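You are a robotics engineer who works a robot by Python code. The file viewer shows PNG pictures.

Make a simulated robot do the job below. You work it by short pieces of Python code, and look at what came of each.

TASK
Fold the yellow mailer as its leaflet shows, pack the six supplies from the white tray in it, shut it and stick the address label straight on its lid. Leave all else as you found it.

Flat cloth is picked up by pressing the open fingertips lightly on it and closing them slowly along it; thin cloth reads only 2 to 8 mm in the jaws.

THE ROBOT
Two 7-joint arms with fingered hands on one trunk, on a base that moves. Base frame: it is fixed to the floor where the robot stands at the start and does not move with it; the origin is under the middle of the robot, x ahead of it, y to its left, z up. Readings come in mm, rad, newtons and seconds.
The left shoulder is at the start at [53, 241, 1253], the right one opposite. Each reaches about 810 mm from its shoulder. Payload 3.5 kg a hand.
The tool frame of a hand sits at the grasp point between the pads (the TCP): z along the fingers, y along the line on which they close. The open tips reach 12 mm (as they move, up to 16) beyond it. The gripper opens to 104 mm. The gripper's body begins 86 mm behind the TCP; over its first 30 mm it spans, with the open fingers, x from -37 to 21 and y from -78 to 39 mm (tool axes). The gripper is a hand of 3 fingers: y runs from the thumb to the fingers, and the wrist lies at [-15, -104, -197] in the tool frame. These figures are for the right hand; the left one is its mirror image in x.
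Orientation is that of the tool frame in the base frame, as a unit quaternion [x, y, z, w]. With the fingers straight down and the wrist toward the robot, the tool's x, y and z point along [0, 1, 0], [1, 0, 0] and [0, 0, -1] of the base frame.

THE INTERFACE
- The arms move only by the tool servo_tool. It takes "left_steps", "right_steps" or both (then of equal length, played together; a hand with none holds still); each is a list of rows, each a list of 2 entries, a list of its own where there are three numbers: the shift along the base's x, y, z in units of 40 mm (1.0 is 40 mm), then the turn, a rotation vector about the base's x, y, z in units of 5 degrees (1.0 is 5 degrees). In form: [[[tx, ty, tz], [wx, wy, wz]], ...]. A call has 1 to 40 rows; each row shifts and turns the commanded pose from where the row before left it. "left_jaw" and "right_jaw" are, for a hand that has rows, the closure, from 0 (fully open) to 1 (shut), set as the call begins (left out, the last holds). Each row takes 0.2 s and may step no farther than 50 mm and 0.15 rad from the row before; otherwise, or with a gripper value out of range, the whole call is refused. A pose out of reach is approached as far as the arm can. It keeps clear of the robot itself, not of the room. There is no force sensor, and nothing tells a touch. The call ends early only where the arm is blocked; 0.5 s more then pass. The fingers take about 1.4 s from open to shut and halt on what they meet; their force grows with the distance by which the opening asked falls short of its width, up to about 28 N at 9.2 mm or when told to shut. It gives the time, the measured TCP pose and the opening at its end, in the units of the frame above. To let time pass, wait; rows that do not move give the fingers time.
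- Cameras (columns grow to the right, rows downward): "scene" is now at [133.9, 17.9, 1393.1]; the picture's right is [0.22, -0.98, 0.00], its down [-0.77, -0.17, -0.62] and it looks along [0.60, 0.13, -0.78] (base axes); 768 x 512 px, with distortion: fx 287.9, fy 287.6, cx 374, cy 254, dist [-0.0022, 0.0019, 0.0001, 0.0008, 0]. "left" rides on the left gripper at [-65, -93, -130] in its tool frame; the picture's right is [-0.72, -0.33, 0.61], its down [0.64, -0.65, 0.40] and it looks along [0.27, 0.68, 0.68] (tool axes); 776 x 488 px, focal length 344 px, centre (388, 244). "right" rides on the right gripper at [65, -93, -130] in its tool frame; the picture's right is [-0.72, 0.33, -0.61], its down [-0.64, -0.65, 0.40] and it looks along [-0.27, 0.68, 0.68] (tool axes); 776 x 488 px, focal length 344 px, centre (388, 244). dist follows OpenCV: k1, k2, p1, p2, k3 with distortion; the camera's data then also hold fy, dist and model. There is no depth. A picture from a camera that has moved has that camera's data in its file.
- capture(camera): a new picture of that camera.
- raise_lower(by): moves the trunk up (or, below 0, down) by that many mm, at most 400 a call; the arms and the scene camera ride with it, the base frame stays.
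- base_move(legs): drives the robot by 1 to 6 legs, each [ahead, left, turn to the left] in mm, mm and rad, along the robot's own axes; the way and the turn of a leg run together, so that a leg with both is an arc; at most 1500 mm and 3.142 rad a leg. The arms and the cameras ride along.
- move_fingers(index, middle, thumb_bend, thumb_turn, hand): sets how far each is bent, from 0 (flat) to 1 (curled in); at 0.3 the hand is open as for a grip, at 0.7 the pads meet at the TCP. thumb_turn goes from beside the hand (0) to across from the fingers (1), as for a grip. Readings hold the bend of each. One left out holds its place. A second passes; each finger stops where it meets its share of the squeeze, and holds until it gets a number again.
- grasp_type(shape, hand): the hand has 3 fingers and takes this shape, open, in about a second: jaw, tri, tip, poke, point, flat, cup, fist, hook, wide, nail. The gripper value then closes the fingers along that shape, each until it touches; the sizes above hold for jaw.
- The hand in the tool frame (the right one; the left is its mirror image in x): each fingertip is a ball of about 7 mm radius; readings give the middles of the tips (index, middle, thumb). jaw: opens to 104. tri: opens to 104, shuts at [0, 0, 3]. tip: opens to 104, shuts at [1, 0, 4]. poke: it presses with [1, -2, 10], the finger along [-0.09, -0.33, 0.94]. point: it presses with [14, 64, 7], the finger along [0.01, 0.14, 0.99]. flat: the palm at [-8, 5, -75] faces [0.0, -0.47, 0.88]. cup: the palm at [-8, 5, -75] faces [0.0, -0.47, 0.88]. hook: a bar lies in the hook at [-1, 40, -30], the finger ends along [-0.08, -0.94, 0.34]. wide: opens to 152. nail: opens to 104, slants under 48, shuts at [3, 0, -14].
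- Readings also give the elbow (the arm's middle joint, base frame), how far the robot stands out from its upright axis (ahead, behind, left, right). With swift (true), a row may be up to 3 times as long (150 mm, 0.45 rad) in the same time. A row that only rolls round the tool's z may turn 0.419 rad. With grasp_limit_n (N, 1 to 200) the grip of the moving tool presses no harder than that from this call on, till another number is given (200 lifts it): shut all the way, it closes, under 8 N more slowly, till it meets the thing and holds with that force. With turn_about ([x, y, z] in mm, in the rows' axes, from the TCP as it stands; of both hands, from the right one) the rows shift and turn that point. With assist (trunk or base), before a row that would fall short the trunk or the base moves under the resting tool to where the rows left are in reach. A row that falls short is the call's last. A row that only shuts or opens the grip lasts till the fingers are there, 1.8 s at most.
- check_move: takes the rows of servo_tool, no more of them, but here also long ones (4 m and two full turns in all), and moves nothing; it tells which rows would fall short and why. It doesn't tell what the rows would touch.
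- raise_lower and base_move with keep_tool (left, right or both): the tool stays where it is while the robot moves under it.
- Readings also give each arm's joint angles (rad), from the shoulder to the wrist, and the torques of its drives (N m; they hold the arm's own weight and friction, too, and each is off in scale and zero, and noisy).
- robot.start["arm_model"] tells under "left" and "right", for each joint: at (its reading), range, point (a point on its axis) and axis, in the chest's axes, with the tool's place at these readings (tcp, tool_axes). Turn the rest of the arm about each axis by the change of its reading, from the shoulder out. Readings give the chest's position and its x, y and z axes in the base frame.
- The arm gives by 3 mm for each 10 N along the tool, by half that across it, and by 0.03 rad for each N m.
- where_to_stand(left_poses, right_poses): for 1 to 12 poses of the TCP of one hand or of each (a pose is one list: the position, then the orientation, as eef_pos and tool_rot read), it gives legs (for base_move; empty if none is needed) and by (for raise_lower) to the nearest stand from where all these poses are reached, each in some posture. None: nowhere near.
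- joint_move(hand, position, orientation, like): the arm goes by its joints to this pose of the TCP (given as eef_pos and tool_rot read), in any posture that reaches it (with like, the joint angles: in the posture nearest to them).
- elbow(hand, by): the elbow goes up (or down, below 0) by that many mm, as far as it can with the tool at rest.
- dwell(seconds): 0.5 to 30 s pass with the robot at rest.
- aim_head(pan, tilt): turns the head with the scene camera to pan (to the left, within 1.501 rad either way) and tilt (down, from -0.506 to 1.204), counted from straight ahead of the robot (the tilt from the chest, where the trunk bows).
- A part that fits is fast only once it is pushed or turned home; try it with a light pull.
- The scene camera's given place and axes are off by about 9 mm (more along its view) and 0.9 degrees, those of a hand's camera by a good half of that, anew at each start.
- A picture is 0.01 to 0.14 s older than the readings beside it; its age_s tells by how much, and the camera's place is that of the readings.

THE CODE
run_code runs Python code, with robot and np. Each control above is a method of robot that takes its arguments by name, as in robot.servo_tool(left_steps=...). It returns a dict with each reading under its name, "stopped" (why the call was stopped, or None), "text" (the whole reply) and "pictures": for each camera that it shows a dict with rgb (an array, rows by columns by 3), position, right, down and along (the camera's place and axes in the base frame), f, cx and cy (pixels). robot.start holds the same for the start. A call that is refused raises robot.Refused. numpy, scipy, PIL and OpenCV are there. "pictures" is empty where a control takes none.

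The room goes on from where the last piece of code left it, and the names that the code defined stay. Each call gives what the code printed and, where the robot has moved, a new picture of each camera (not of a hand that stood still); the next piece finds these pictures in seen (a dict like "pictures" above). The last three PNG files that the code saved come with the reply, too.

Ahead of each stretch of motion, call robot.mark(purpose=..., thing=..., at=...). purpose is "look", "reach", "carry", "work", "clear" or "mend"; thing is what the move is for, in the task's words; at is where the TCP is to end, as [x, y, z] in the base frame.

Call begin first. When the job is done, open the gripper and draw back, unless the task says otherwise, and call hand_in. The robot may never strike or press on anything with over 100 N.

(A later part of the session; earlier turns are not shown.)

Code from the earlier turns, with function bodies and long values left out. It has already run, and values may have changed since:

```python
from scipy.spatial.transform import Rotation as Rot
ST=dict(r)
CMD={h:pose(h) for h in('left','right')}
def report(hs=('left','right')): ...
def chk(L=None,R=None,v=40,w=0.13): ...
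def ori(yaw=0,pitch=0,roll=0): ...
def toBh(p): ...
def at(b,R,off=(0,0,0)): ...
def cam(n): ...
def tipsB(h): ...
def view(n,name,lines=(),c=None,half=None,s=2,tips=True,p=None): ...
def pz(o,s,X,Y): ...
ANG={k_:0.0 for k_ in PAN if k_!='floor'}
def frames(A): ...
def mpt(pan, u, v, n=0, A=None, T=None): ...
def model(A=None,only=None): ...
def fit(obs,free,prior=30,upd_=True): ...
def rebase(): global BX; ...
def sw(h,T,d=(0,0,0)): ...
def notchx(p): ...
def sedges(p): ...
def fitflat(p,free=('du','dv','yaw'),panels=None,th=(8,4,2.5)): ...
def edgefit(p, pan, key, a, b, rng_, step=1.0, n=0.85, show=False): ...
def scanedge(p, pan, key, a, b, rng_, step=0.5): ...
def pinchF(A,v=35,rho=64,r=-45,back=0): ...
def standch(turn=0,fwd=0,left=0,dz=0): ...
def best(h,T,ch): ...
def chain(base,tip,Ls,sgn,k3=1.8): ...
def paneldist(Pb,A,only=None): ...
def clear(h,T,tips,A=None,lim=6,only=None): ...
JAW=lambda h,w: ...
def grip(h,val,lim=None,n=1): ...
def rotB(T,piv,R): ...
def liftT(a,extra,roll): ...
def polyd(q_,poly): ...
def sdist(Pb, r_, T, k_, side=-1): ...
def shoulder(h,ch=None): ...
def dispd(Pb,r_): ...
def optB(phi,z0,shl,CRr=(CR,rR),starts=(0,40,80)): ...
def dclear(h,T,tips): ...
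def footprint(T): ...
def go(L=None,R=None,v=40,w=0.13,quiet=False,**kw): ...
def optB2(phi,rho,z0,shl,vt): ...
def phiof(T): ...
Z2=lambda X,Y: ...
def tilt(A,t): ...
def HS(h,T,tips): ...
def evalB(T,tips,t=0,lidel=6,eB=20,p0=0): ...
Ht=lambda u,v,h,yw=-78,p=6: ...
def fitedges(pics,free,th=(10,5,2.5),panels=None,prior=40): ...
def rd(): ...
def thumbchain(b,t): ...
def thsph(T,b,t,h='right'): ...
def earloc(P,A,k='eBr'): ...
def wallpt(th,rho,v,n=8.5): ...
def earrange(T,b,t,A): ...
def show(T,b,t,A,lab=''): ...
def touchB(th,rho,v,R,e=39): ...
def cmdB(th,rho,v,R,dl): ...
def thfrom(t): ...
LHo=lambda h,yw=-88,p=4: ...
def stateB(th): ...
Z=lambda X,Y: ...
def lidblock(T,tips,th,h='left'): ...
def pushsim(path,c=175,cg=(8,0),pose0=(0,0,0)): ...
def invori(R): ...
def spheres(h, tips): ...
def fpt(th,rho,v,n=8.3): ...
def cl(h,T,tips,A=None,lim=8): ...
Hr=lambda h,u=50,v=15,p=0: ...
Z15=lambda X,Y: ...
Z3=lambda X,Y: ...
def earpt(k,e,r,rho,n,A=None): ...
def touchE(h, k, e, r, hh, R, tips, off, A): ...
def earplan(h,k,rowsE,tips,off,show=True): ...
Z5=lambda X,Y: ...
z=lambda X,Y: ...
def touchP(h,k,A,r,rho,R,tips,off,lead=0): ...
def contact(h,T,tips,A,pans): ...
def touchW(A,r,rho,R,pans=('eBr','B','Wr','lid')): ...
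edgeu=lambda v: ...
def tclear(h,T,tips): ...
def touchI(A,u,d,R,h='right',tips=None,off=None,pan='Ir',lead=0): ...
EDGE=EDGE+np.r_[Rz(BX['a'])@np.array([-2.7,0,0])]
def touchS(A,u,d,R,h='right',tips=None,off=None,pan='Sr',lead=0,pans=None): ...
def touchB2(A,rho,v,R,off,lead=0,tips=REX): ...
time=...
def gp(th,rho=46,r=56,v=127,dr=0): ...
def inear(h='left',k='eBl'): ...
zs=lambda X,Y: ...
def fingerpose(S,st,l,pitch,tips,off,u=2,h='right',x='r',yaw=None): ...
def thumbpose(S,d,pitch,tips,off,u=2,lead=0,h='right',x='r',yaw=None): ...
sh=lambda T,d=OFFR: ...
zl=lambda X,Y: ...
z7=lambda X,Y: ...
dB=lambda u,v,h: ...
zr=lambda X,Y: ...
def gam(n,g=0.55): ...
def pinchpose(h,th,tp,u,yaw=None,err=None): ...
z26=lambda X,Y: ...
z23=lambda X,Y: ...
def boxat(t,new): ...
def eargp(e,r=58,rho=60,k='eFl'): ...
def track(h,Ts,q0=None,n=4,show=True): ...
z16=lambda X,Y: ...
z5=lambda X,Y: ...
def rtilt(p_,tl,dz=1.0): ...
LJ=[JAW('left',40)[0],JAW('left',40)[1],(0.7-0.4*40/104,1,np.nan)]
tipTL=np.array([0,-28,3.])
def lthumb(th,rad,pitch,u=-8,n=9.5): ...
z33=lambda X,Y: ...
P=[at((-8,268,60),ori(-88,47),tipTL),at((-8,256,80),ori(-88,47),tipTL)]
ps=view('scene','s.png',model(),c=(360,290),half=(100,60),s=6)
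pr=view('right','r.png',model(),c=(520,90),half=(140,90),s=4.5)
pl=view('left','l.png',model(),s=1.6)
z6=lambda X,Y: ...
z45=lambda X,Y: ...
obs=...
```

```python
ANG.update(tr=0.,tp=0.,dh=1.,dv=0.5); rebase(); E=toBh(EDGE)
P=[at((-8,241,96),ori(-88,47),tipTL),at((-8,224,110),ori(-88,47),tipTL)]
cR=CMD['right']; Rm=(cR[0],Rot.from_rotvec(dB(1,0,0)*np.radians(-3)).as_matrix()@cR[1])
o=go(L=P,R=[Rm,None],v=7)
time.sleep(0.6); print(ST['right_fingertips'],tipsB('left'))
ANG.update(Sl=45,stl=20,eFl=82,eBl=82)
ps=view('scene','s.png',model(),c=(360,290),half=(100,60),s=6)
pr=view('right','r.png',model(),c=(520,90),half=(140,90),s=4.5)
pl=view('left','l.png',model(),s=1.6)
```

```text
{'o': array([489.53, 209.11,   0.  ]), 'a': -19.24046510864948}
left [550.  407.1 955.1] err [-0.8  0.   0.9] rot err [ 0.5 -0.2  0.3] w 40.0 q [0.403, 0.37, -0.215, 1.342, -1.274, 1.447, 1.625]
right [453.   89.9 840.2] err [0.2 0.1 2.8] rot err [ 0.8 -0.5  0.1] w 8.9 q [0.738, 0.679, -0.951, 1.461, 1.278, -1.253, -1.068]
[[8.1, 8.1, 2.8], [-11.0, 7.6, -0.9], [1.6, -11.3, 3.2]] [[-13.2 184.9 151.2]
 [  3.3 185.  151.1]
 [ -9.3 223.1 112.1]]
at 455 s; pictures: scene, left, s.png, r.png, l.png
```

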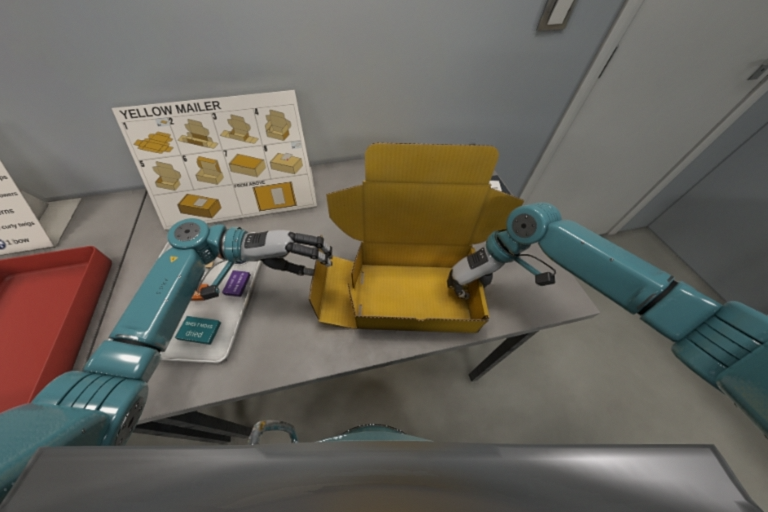

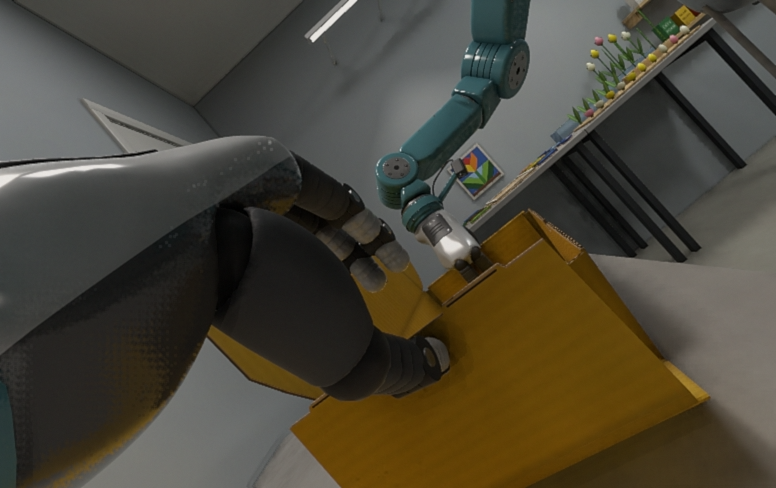

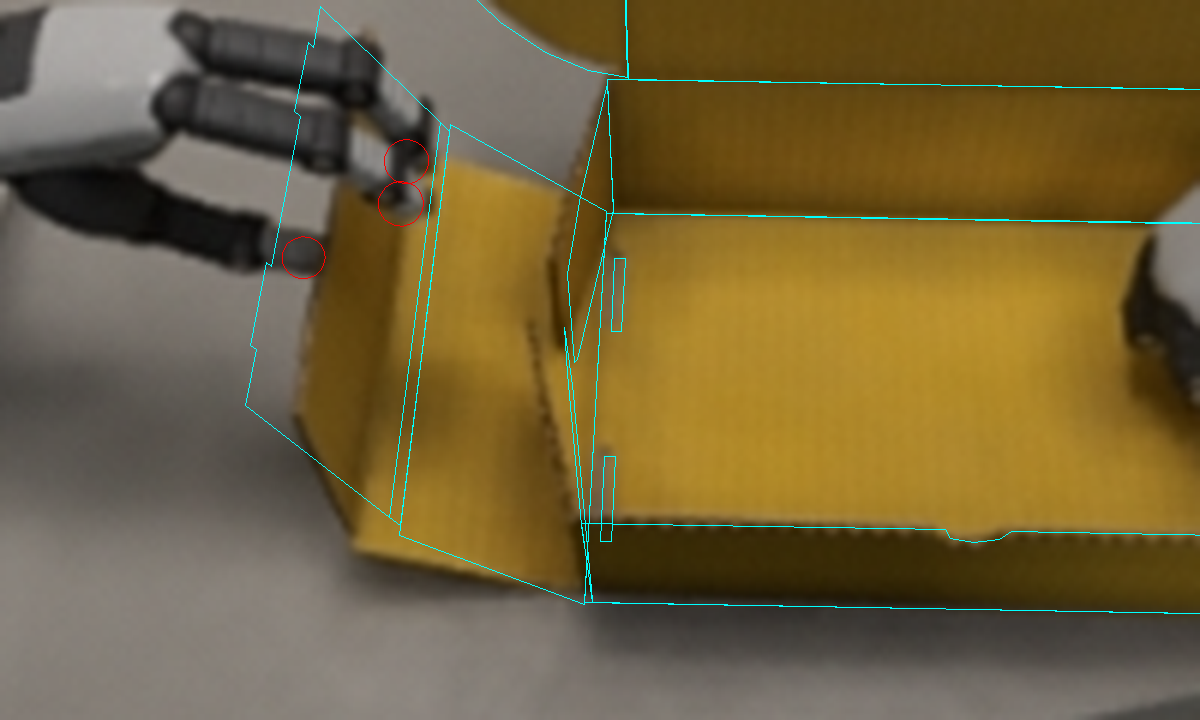

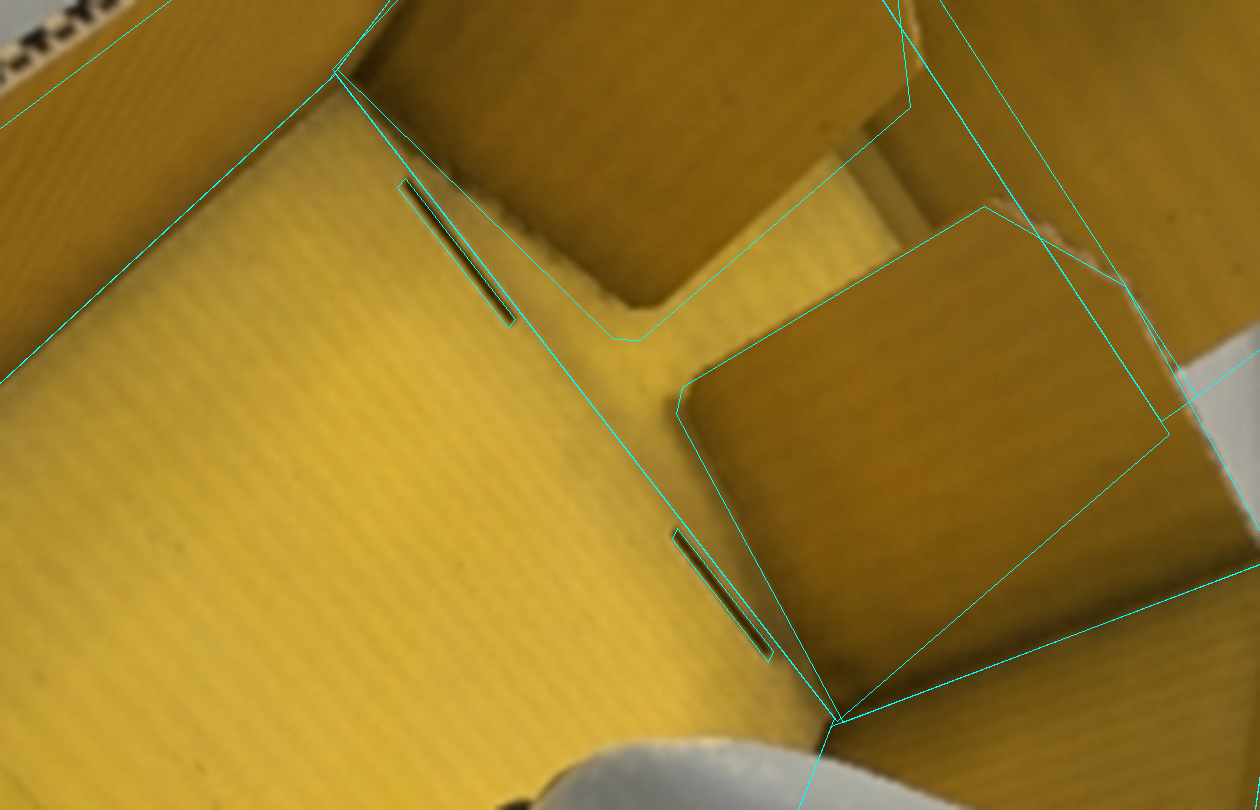

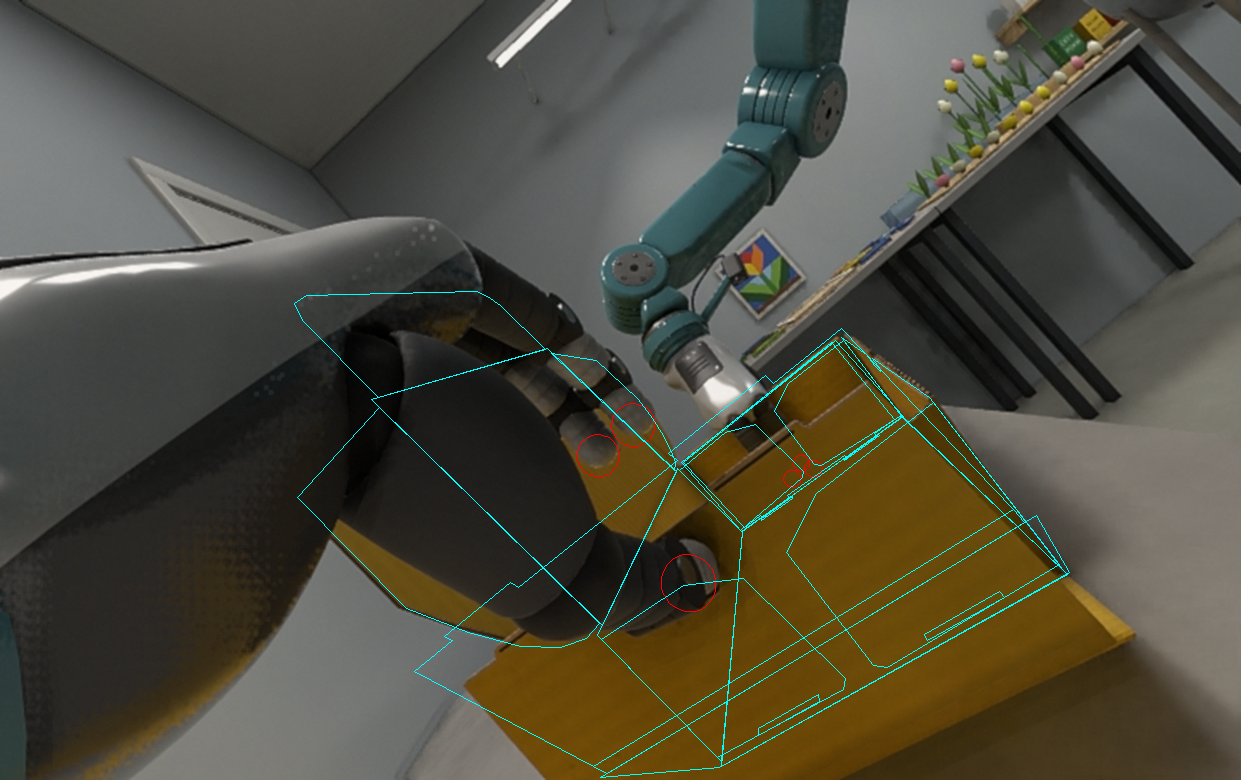

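```python
ANG.update(Sl=23,stl=30,Il=30,eFl=74,eBl=78,tr=1,dh=2)
obs=[(ps,z6(296,415),('Il',-79,302)),(ps,z6(352,548),('Sl',-86,215)),(ps,z6(455,158),('Sl',86,215)),(ps,z6(531,316),('eFl',-149,208)),(ps,z6(580,519),('F',-168,128)),(ps,z6(604,448),('floor',-27.5,124)),(ps,z6(606,78),('B',168,128)),
(pl,z16(866,383),('Il',-79,302)),(pl,z16(1135,637),('Sl',-86,215)),(pl,z16(465,688),('Il',79,302)),(pl,z16(930,397),('F',-168,128)),(pl,z16(846,336),('F',-168,-128)),
(pr,z45(404,180),('floor',-62,124)),(pr,z45(514,322),('floor',-27.5,124)),(pr,z45(677,530),('floor',27.5,124)),(pr,z45(772,655),('floor',62,124)),(pr,z45(993,198),('eBl',149,208)),(pr,z45(924,72),('eFl',-149,208)),(pr,z45(632,309),('eFl',-87.5,204))]
fit(obs,['du','dv','yaw','F','B','eFl','eBl','Sl','stl','Il','tr','dh'],prior=100)
ANG.update(tr=0.,tp=0.,dh=1.5); rebase(); E=toBh(EDGE)
rowsL=[((226,92),32,(23,25,25,74)),((222,72),16,(22,25,25,74)),((219,62),8,(23,30,30,74)),((208,68),-3,(28,37,33,78)),((199,76),-12,(33,42,33,85))]
P=[]
for (v_,h_),p_,(S,s1,s2,e_) in rowsL:
    T=at((-24,v_,h_),ori(-90,p_),tipTL); A=dict(ANG); A.update(Sl=S,stl=s1,Il=s2,eFl=e_); P.append(T)
    print(toBh(T[0]+T[1]@LJ[0]).round(),cl('left',T,LJ,A,10),sw('left',T)[0])
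o=chk(L=P,v=10,w=0.1)
```

```text
{'du': -1.5, 'dv': 2.4, 'yaw': -1.3, 'F': 85.7, 'B': 86.4, 'eFl': 74.9, 'eBl': 77.7, 'Sl': 23.9, 'stl': 61.4, 'Il': 0.9, 'tr': 0.4, 'dh': 0.8} res [1.  1.  6.8 1.8 1.8 1.  0.3 2.6 1.6 1.4 1.6 1.2 1.7 1.2 1.1 0.9 0.  1.1 0.7]
{'o': array([488.86, 211.87,   0.  ]), 'a': -20.51966123268094}
[-30. 179. 120.] {'Il': ('th3', -6.9)} 472
[-30. 169.  86.] {'Il': ('th3', -8.1)} 456
[-30. 164.  69.] {'eFl': ('mid2', 1.9), 'Il': ('th3', -3.6)} 452
[-30. 153.  64.] {'eFl': ('mid3', -5.6), 'stl': ('th3', 8.8), 'Il': ('th3', -4.9)} 443
[-30. 145.  64.] {'eFl': ('idx2', -7.7), 'Il': ('th3', -5.1)} 443
every row is in reach
left fingertips at the last pose, as now bent (base frame): [[511.0, 357.0, 886.0], [527.0, 351.0, 886.0], [535.0, 405.0, 899.0]]
at 455 s; pictures: scene
```

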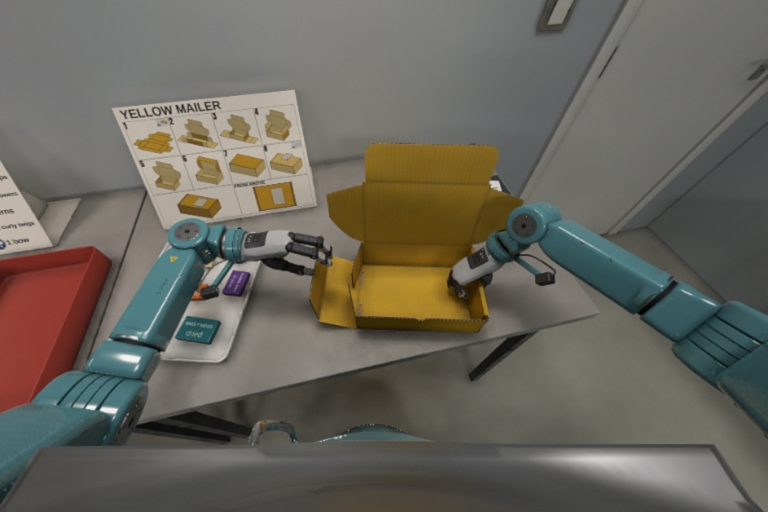

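```python
P=[at((-24,v_,h_),ori(-90,p_),tipTL) for (v_,h_),p_ in (((226,92),32),((223,72),16),((219,62),8),((208,68),-3),((198,77),-12))]
robot.mark(purpose='work',thing='left side wall and front ear',at=P[-1][0].tolist())
o=go(L=P[:3],v=12,w=0.11)
print(tipsB('left'),ST['left_width'])
ANG.update(Sl=23,stl=60,Il=0)
pr=view('right','r.png',model(),c=(540,90),half=(140,90),s=4.5)
pl=view('left','l.png',model(),s=1.6)
```

```text
left [531.8 400.5 892.8] err [-1.8  0.7  2.2] rot err [ 0.2 -0.4  0.1] w 41.9 q [0.517, 0.424, -0.559, 1.587, -1.869, 1.381, 2.044]
[[-31.8 163.6  71.3]
 [-15.4 163.2  70.9]
 [-25.8 221.3  63.5]] 41.9
at 457 s; pictures: scene, left, r.png, l.png
```

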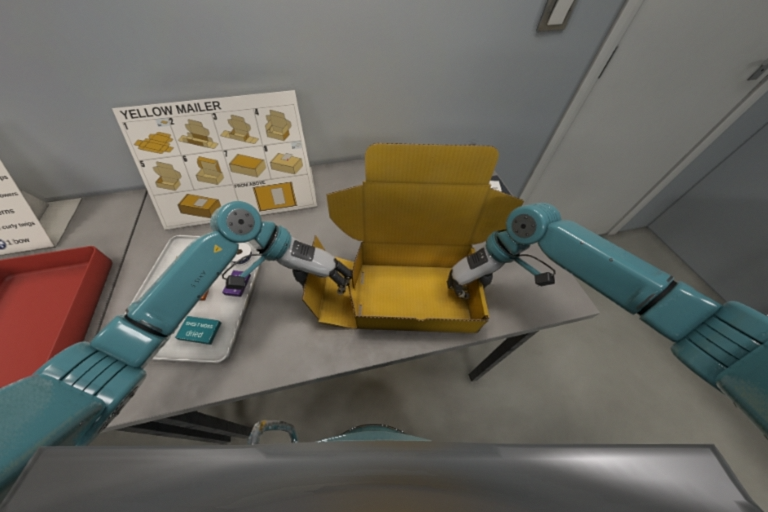

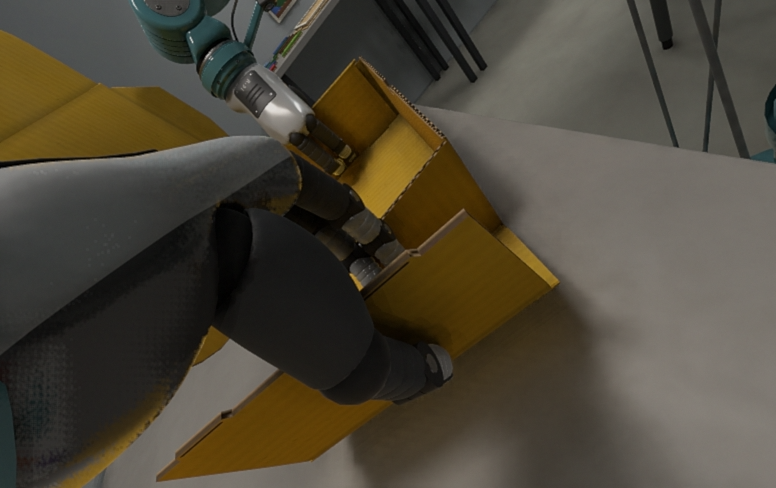

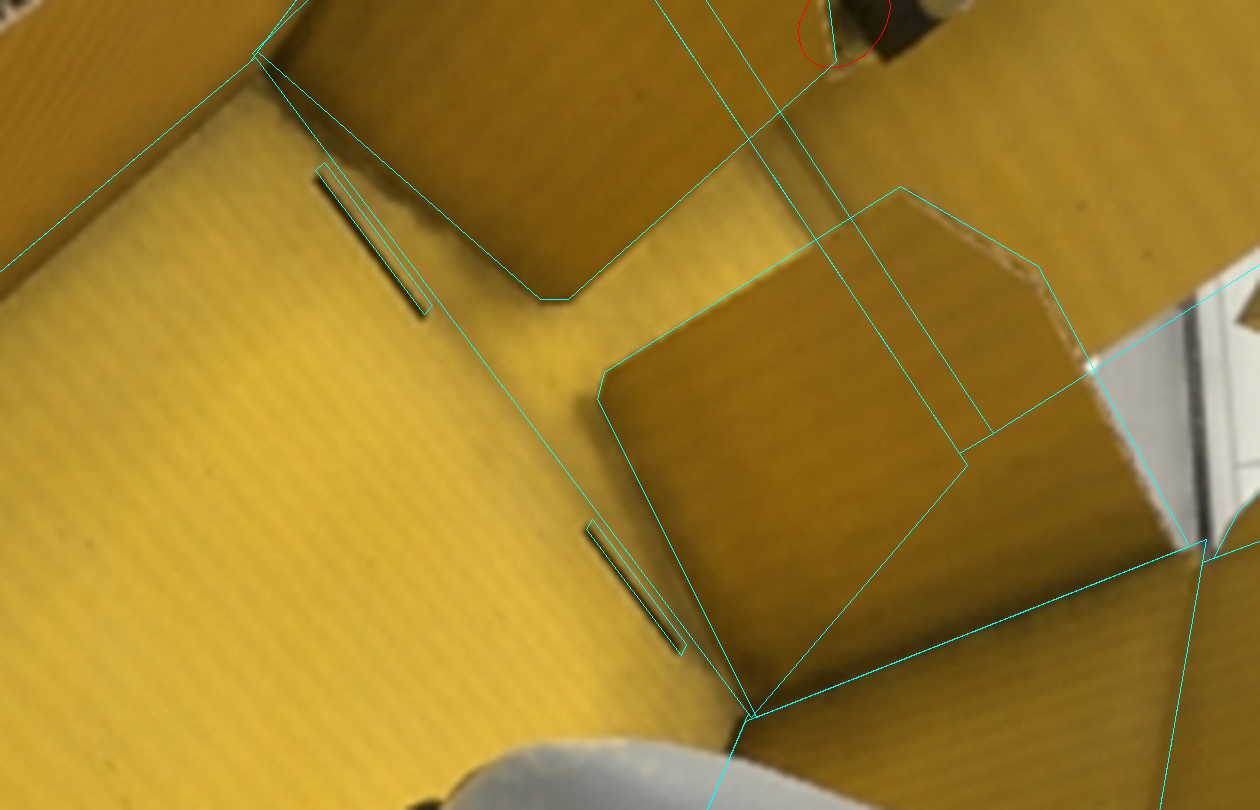

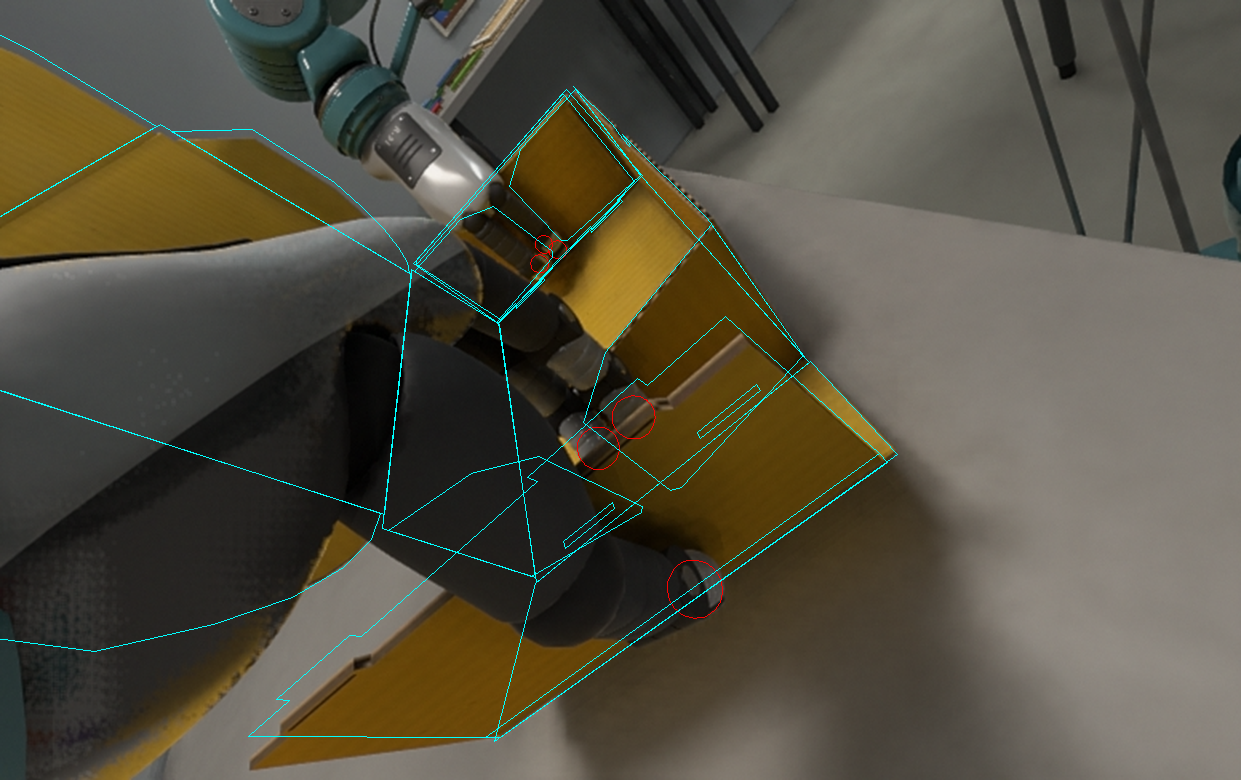

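```python
P=[at((-24,v_,h_),ori(-90,p_),tipTL) for (v_,h_),p_ in (((208,66),-3),((196,76),-13))]
o=go(L=P,v=5,w=0.06)
time.sleep(0.5); print(tipsB('left'),ST['left_width']); report(['right'])
ANG.update(Sl=35,stl=73,eFl=86,eBl=80)
pr=view('right','r.png',model(),c=(540,90),half=(140,90),s=4.5)
pl=view('left','l.png',model(),s=1.6)
ps=view('scene','s.png',model(),c=(360,290),half=(100,60),s=6)
```

```text
left [526.9 376.7 899.6] err [ 1.6 -1.   5.3] rot err [-0.5 -0.6  0.5] w 41.7 q [0.681, 0.314, -0.782, 1.632, -2.197, 1.541, 2.363]
[[-28.1 142.5  68.1]
 [-11.3 140.2  68.8]
 [-22.6 195.3  80.7]] 41.7
right [452.5  89.5 840.3] err [-0.3 -0.3  2.9] rot err [ 0.7 -0.5 -0.1] w 8.2 q [0.738, 0.681, -0.951, 1.461, 1.276, -1.251, -1.068]
at 459 s; pictures: scene, left, r.png, l.png, s.png
```

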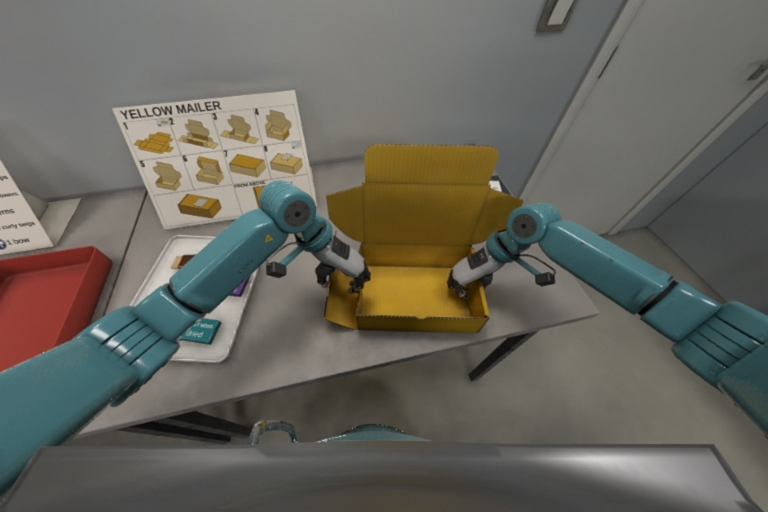

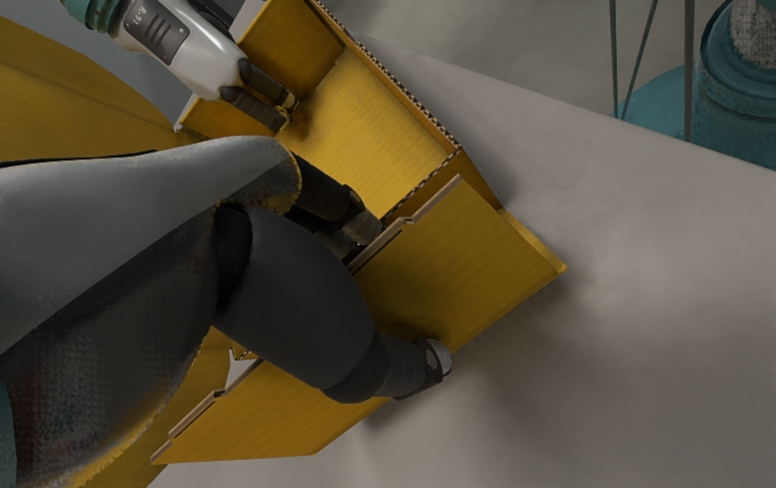

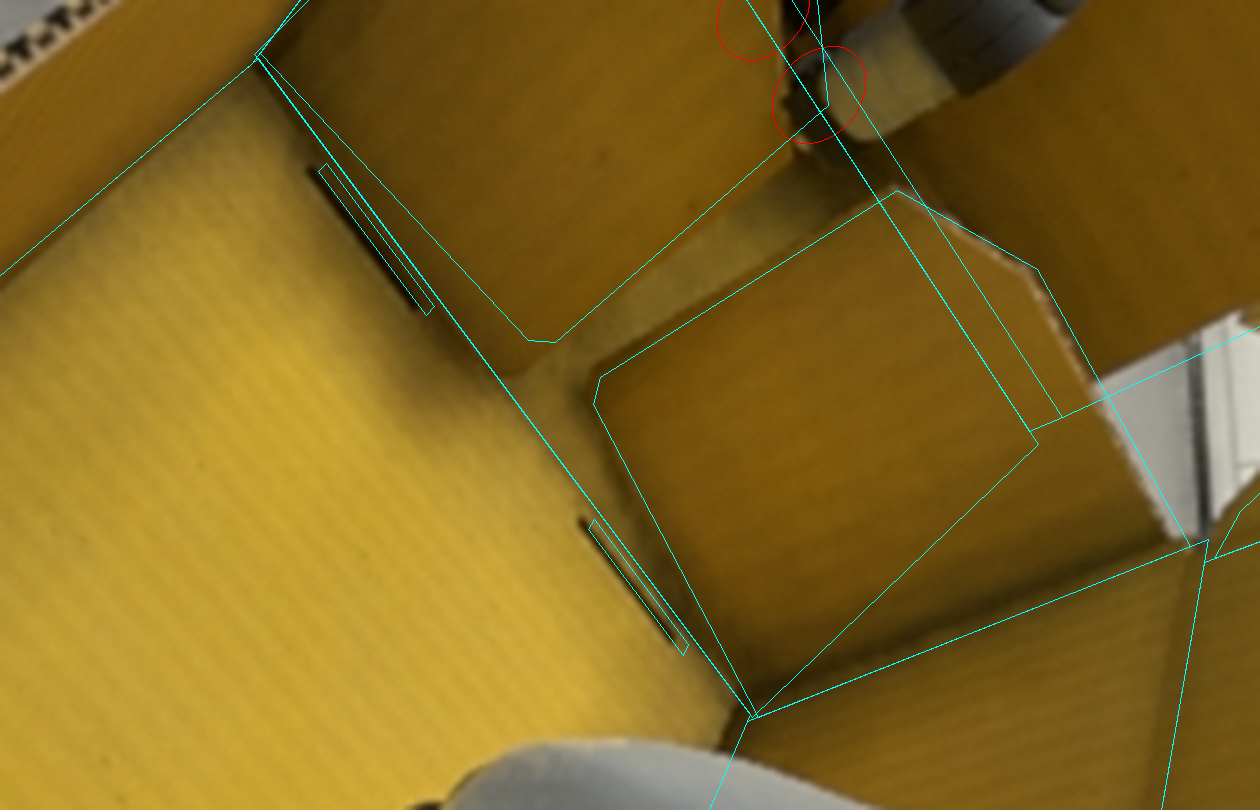

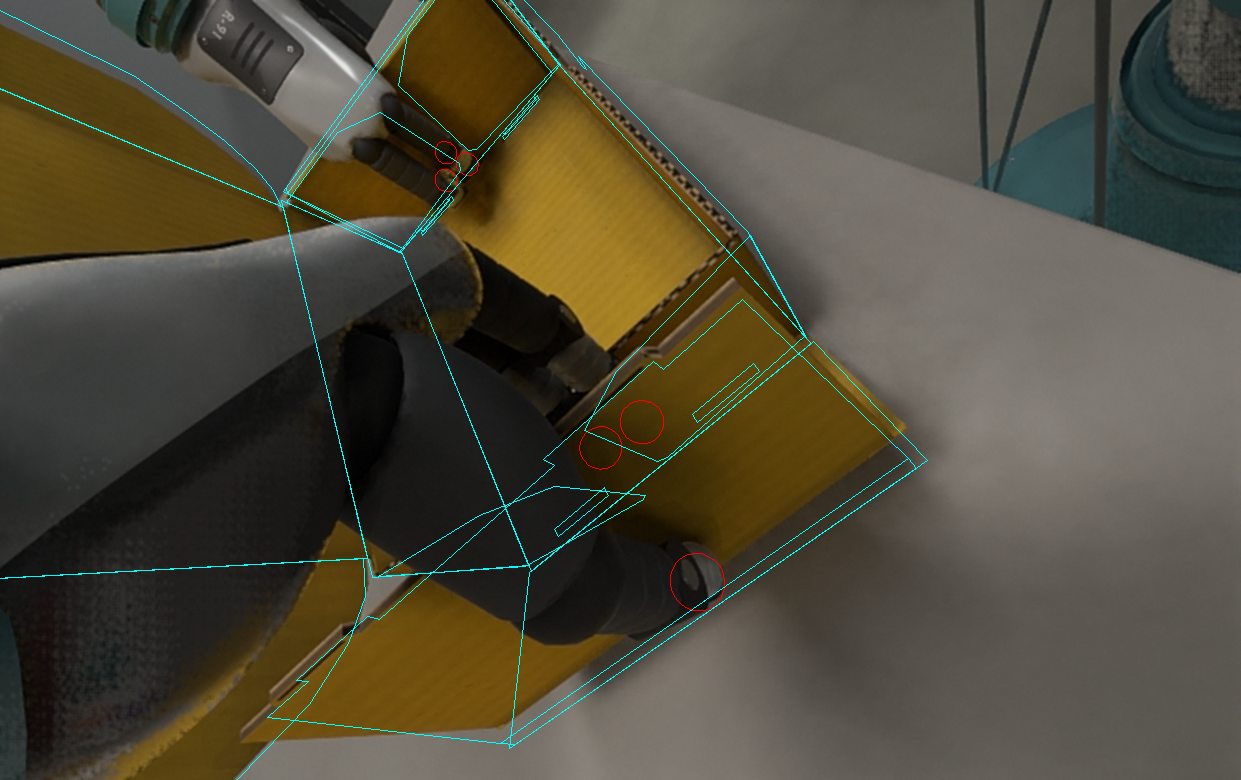

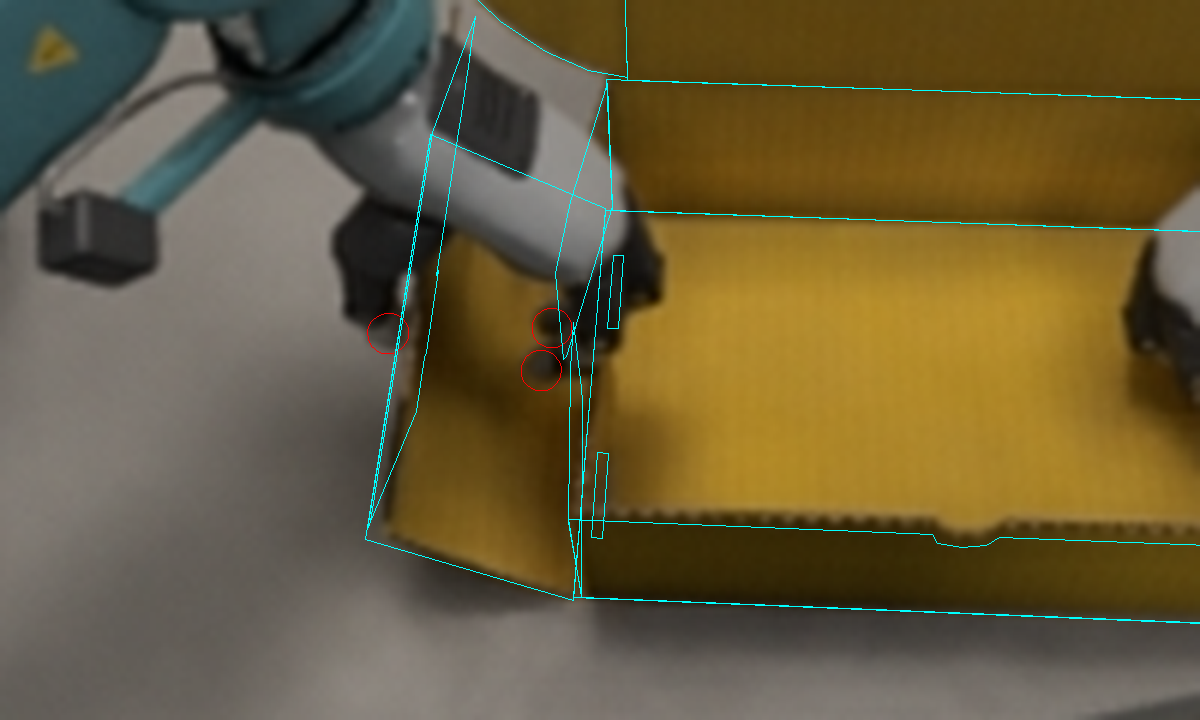

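```python
def lt(v_,h_,p_,u=-12): return at((u,v_,h_),ori(-90,p_),tipTL)
S1=[lt(190,86,-4,-22),lt(176,94,4,-18),lt(150,102,-4,-12),lt(122,104,-11,-8)]
S2=[lt(165,112,-2,-6),lt(212,121,30,-4),lt(238,120,55,-2),lt(266,106,62,0),lt(252,62,62,0)]
for T,(S,s1) in zip(S1+S2,((47,60),(56,62),(70,62),(86,62),(62,50),(43,35),(43,35),(43,35),(43,35))):
    A=dict(ANG); A.update(Sl=S,stl=s1,eFl=85,eBl=85); print(toBh(T[0]+T[1]@LJ[0]).round(),cl('left',T,LJ,A,10),sw('left',T)[0],HS('left',T,LJ)[1][-5:,2].min().round())
o=chk(L=S1+S2,v=14,w=0.11)
if 'every row' in o['text']:
    robot.mark(purpose='work',thing='left side wall',at=S1[-1][0].tolist())
    o=go(L=S1,v=8,w=0.08)
    print(tipsB('left'),ST['left_width']); report(['right'])
    ANG.update(Sl=86,stl=62,eFl=90,eBl=90)
    pr=view('right','r.png',model(),c=(540,90),half=(140,90),s=4.5)
    pl=view('left','l.png',model(),s=1.6)
    ps=view('scene','s.png',model(),c=(360,290),half=(100,60),s=6)
```

```text
[-28. 135.  81.] {'eFl': ('idx3', -5.0), 'stl': ('th3', 5.6), 'Il': ('th3', 0.1)} 439 230.0
[-24. 121.  97.] {'stl': ('th3', 5.1), 'Il': ('th3', -0.3)} 442 229.0
[-18.  95.  97.] {'stl': ('th3', 5.2), 'Il': ('th3', -2.6)} 450 246.0
[-14.  68.  93.] {'stl': ('th3', 5.5), 'Il': ('th3', -2.5)} 466 254.0
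[-12. 110. 109.] {'Il': ('th3', -0.2)} 448 254.0
[-10. 164. 148.] {'Il': ('th3', -2.0)} 469 210.0
[ -8. 206. 164.] {} 526 147.0
[ -6. 239. 154.] {} 559 114.0
[ -6. 225. 110.] {} 583 70.0
every row is in reach
left fingertips at the last pose, as now bent (base frame): [[562.0, 425.0, 933.0], [578.0, 419.0, 935.0], [576.0, 448.0, 885.0]]
left [514.4 303.  924.5] err [0.1 0.3 1.2] rot err [ 0.2 -0.7  0.2] w 41.7 q [0.789, 0.133, -0.843, 1.497, -2.225, 1.541, 2.438]
[[-13.1  68.3  93.4]
 [  2.9  67.7  92.9]
 [ -8.5 123.6 105.1]] 41.7
right [452.5  89.2 840.1] err [-0.3 -0.6  2.7] rot err [ 0.7 -0.5 -0.1] w 8.3 q [0.738, 0.679, -0.951, 1.459, 1.276, -1.251, -1.068]
at 462 s; pictures: scene, left, r.png, l.png, s.png
```

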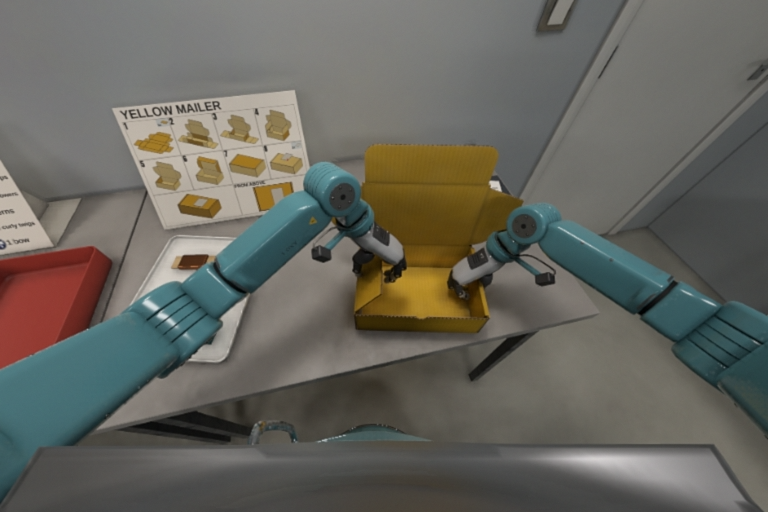

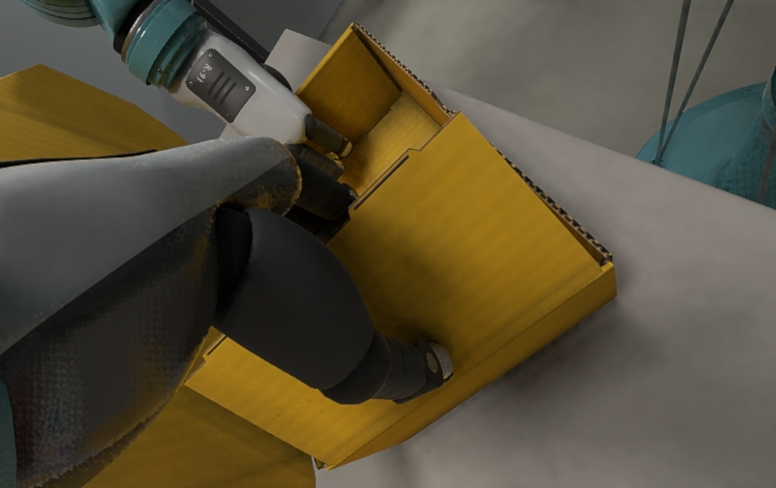

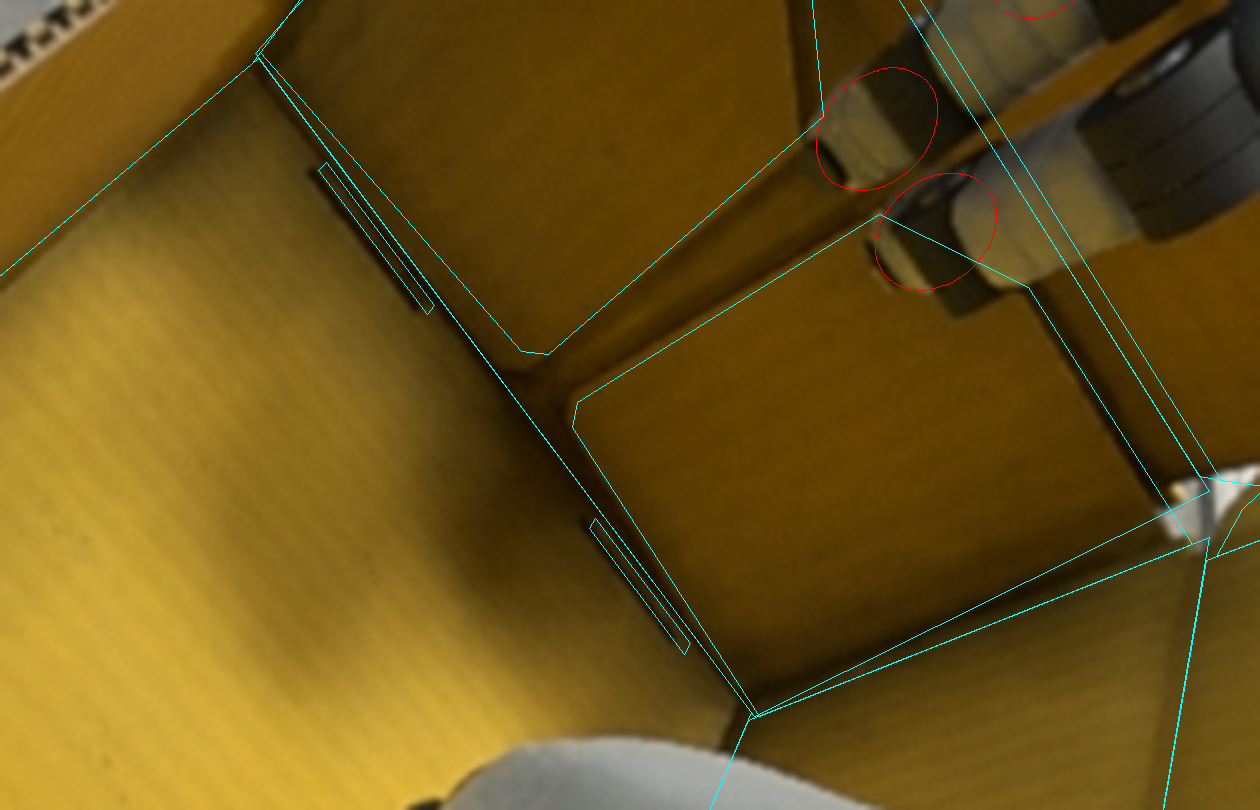

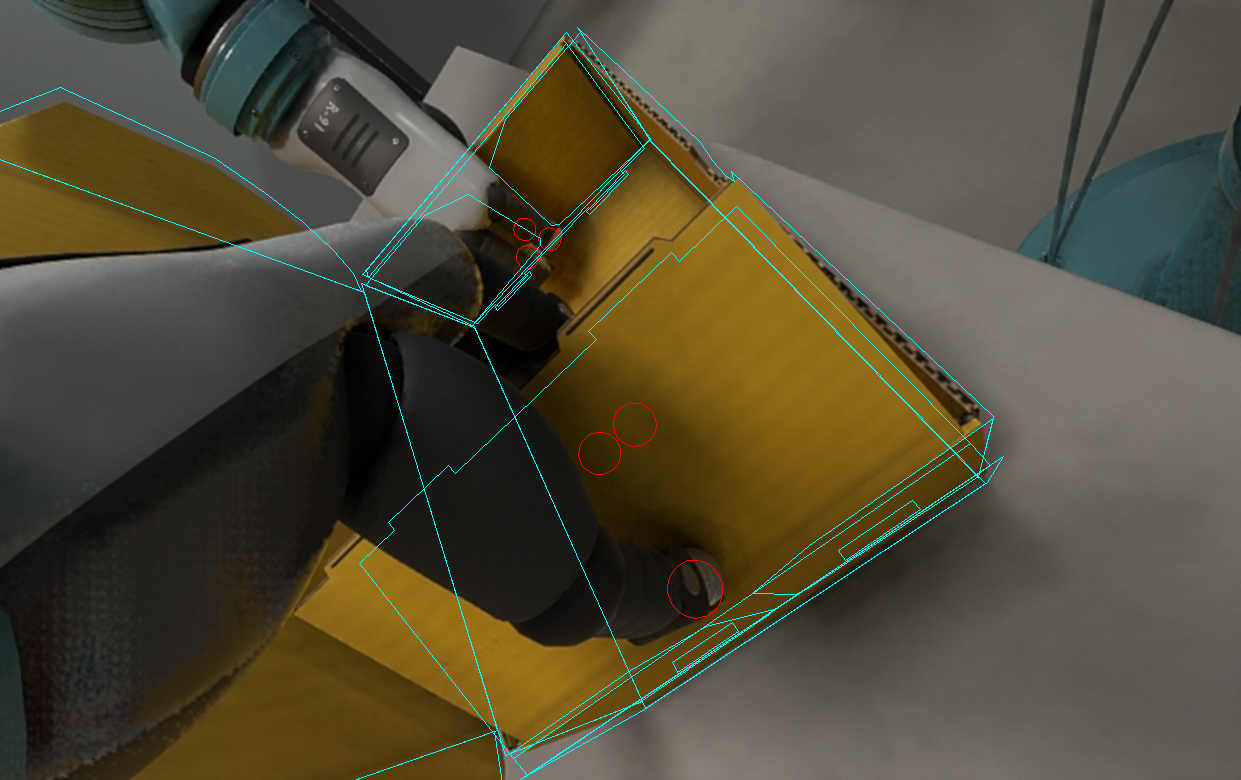

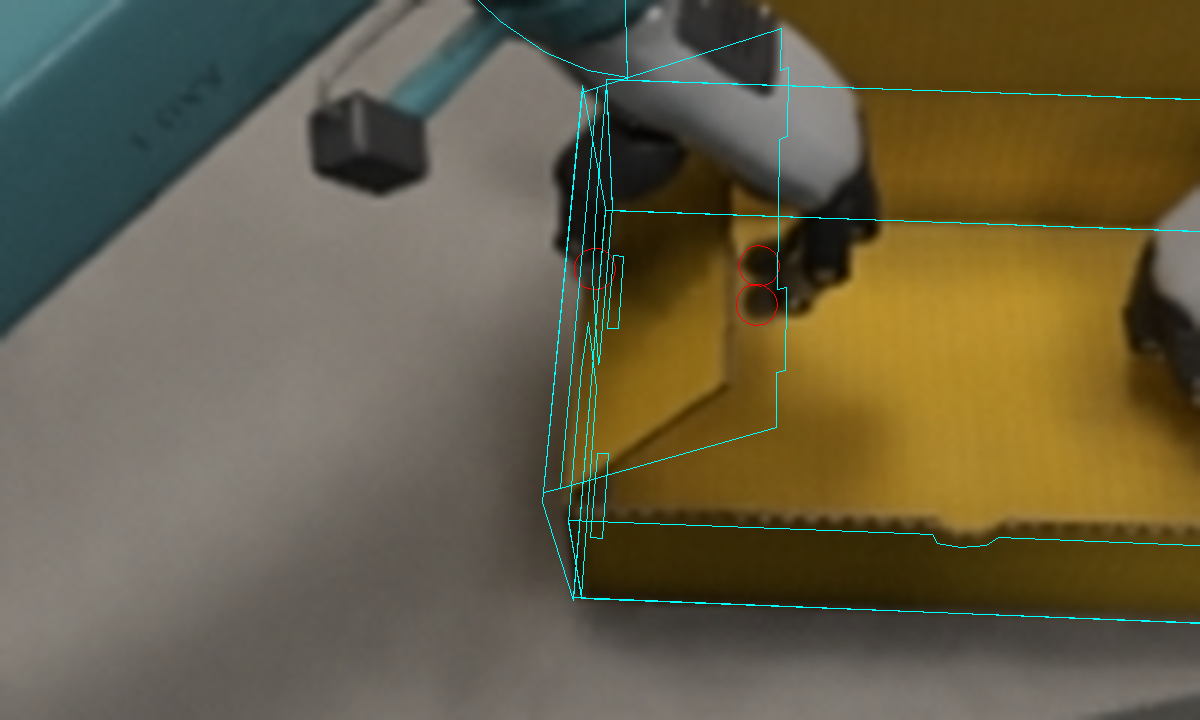

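```python
S2=[lt(165,114,-2,-6),lt(212,123,30,-4),lt(238,122,55,-2),lt(266,108,61,0),lt(258,72,61,0)]
o=chk(L=S2,v=22,w=0.13)
if 'every row' in o['text']:
    robot.mark(purpose='reach',thing='left inner wall',at=S2[-1][0].tolist())
    o=go(L=S2,v=22,w=0.13)
    time.sleep(0.4); print(tipsB('left'),ST['left_width']); report(['right'])
    ANG.update(Sl=44,stl=33,eFl=83,eBl=83)
    pr=view('right','r.png',model(),c=(540,90),half=(140,90),s=4.5)
    pl=view('left','l.png',model(),s=1.6)
    ps=view('scene','s.png',model(),c=(400,280),half=(130,80),s=5)
```

```text
every row is in reach
left fingertips at the last pose, as now bent (base frame): [[563.0, 429.0, 943.0], [579.0, 423.0, 943.0], [579.0, 454.0, 893.0]]
left [576.1 443.4 920.1] err [0.6 0.2 0.5] rot err [ 0.5 -0.3  0.4] w 41.7 q [0.672, 0.295, -0.195, 0.539, -1.148, 1.815, 1.157]
[[ -4.7 230.4 120.2]
 [ 11.3 229.7 120.7]
 [  0.4 258.6  72.3]] 41.7
right [452.5  89.1 840.2] err [-0.3 -0.7  2.8] rot err [ 0.4 -0.5 -0. ] w 8.2 q [0.738, 0.679, -0.953, 1.459, 1.274, -1.253, -1.068]
at 466 s; pictures: scene, left, r.png, l.png, s.png
```

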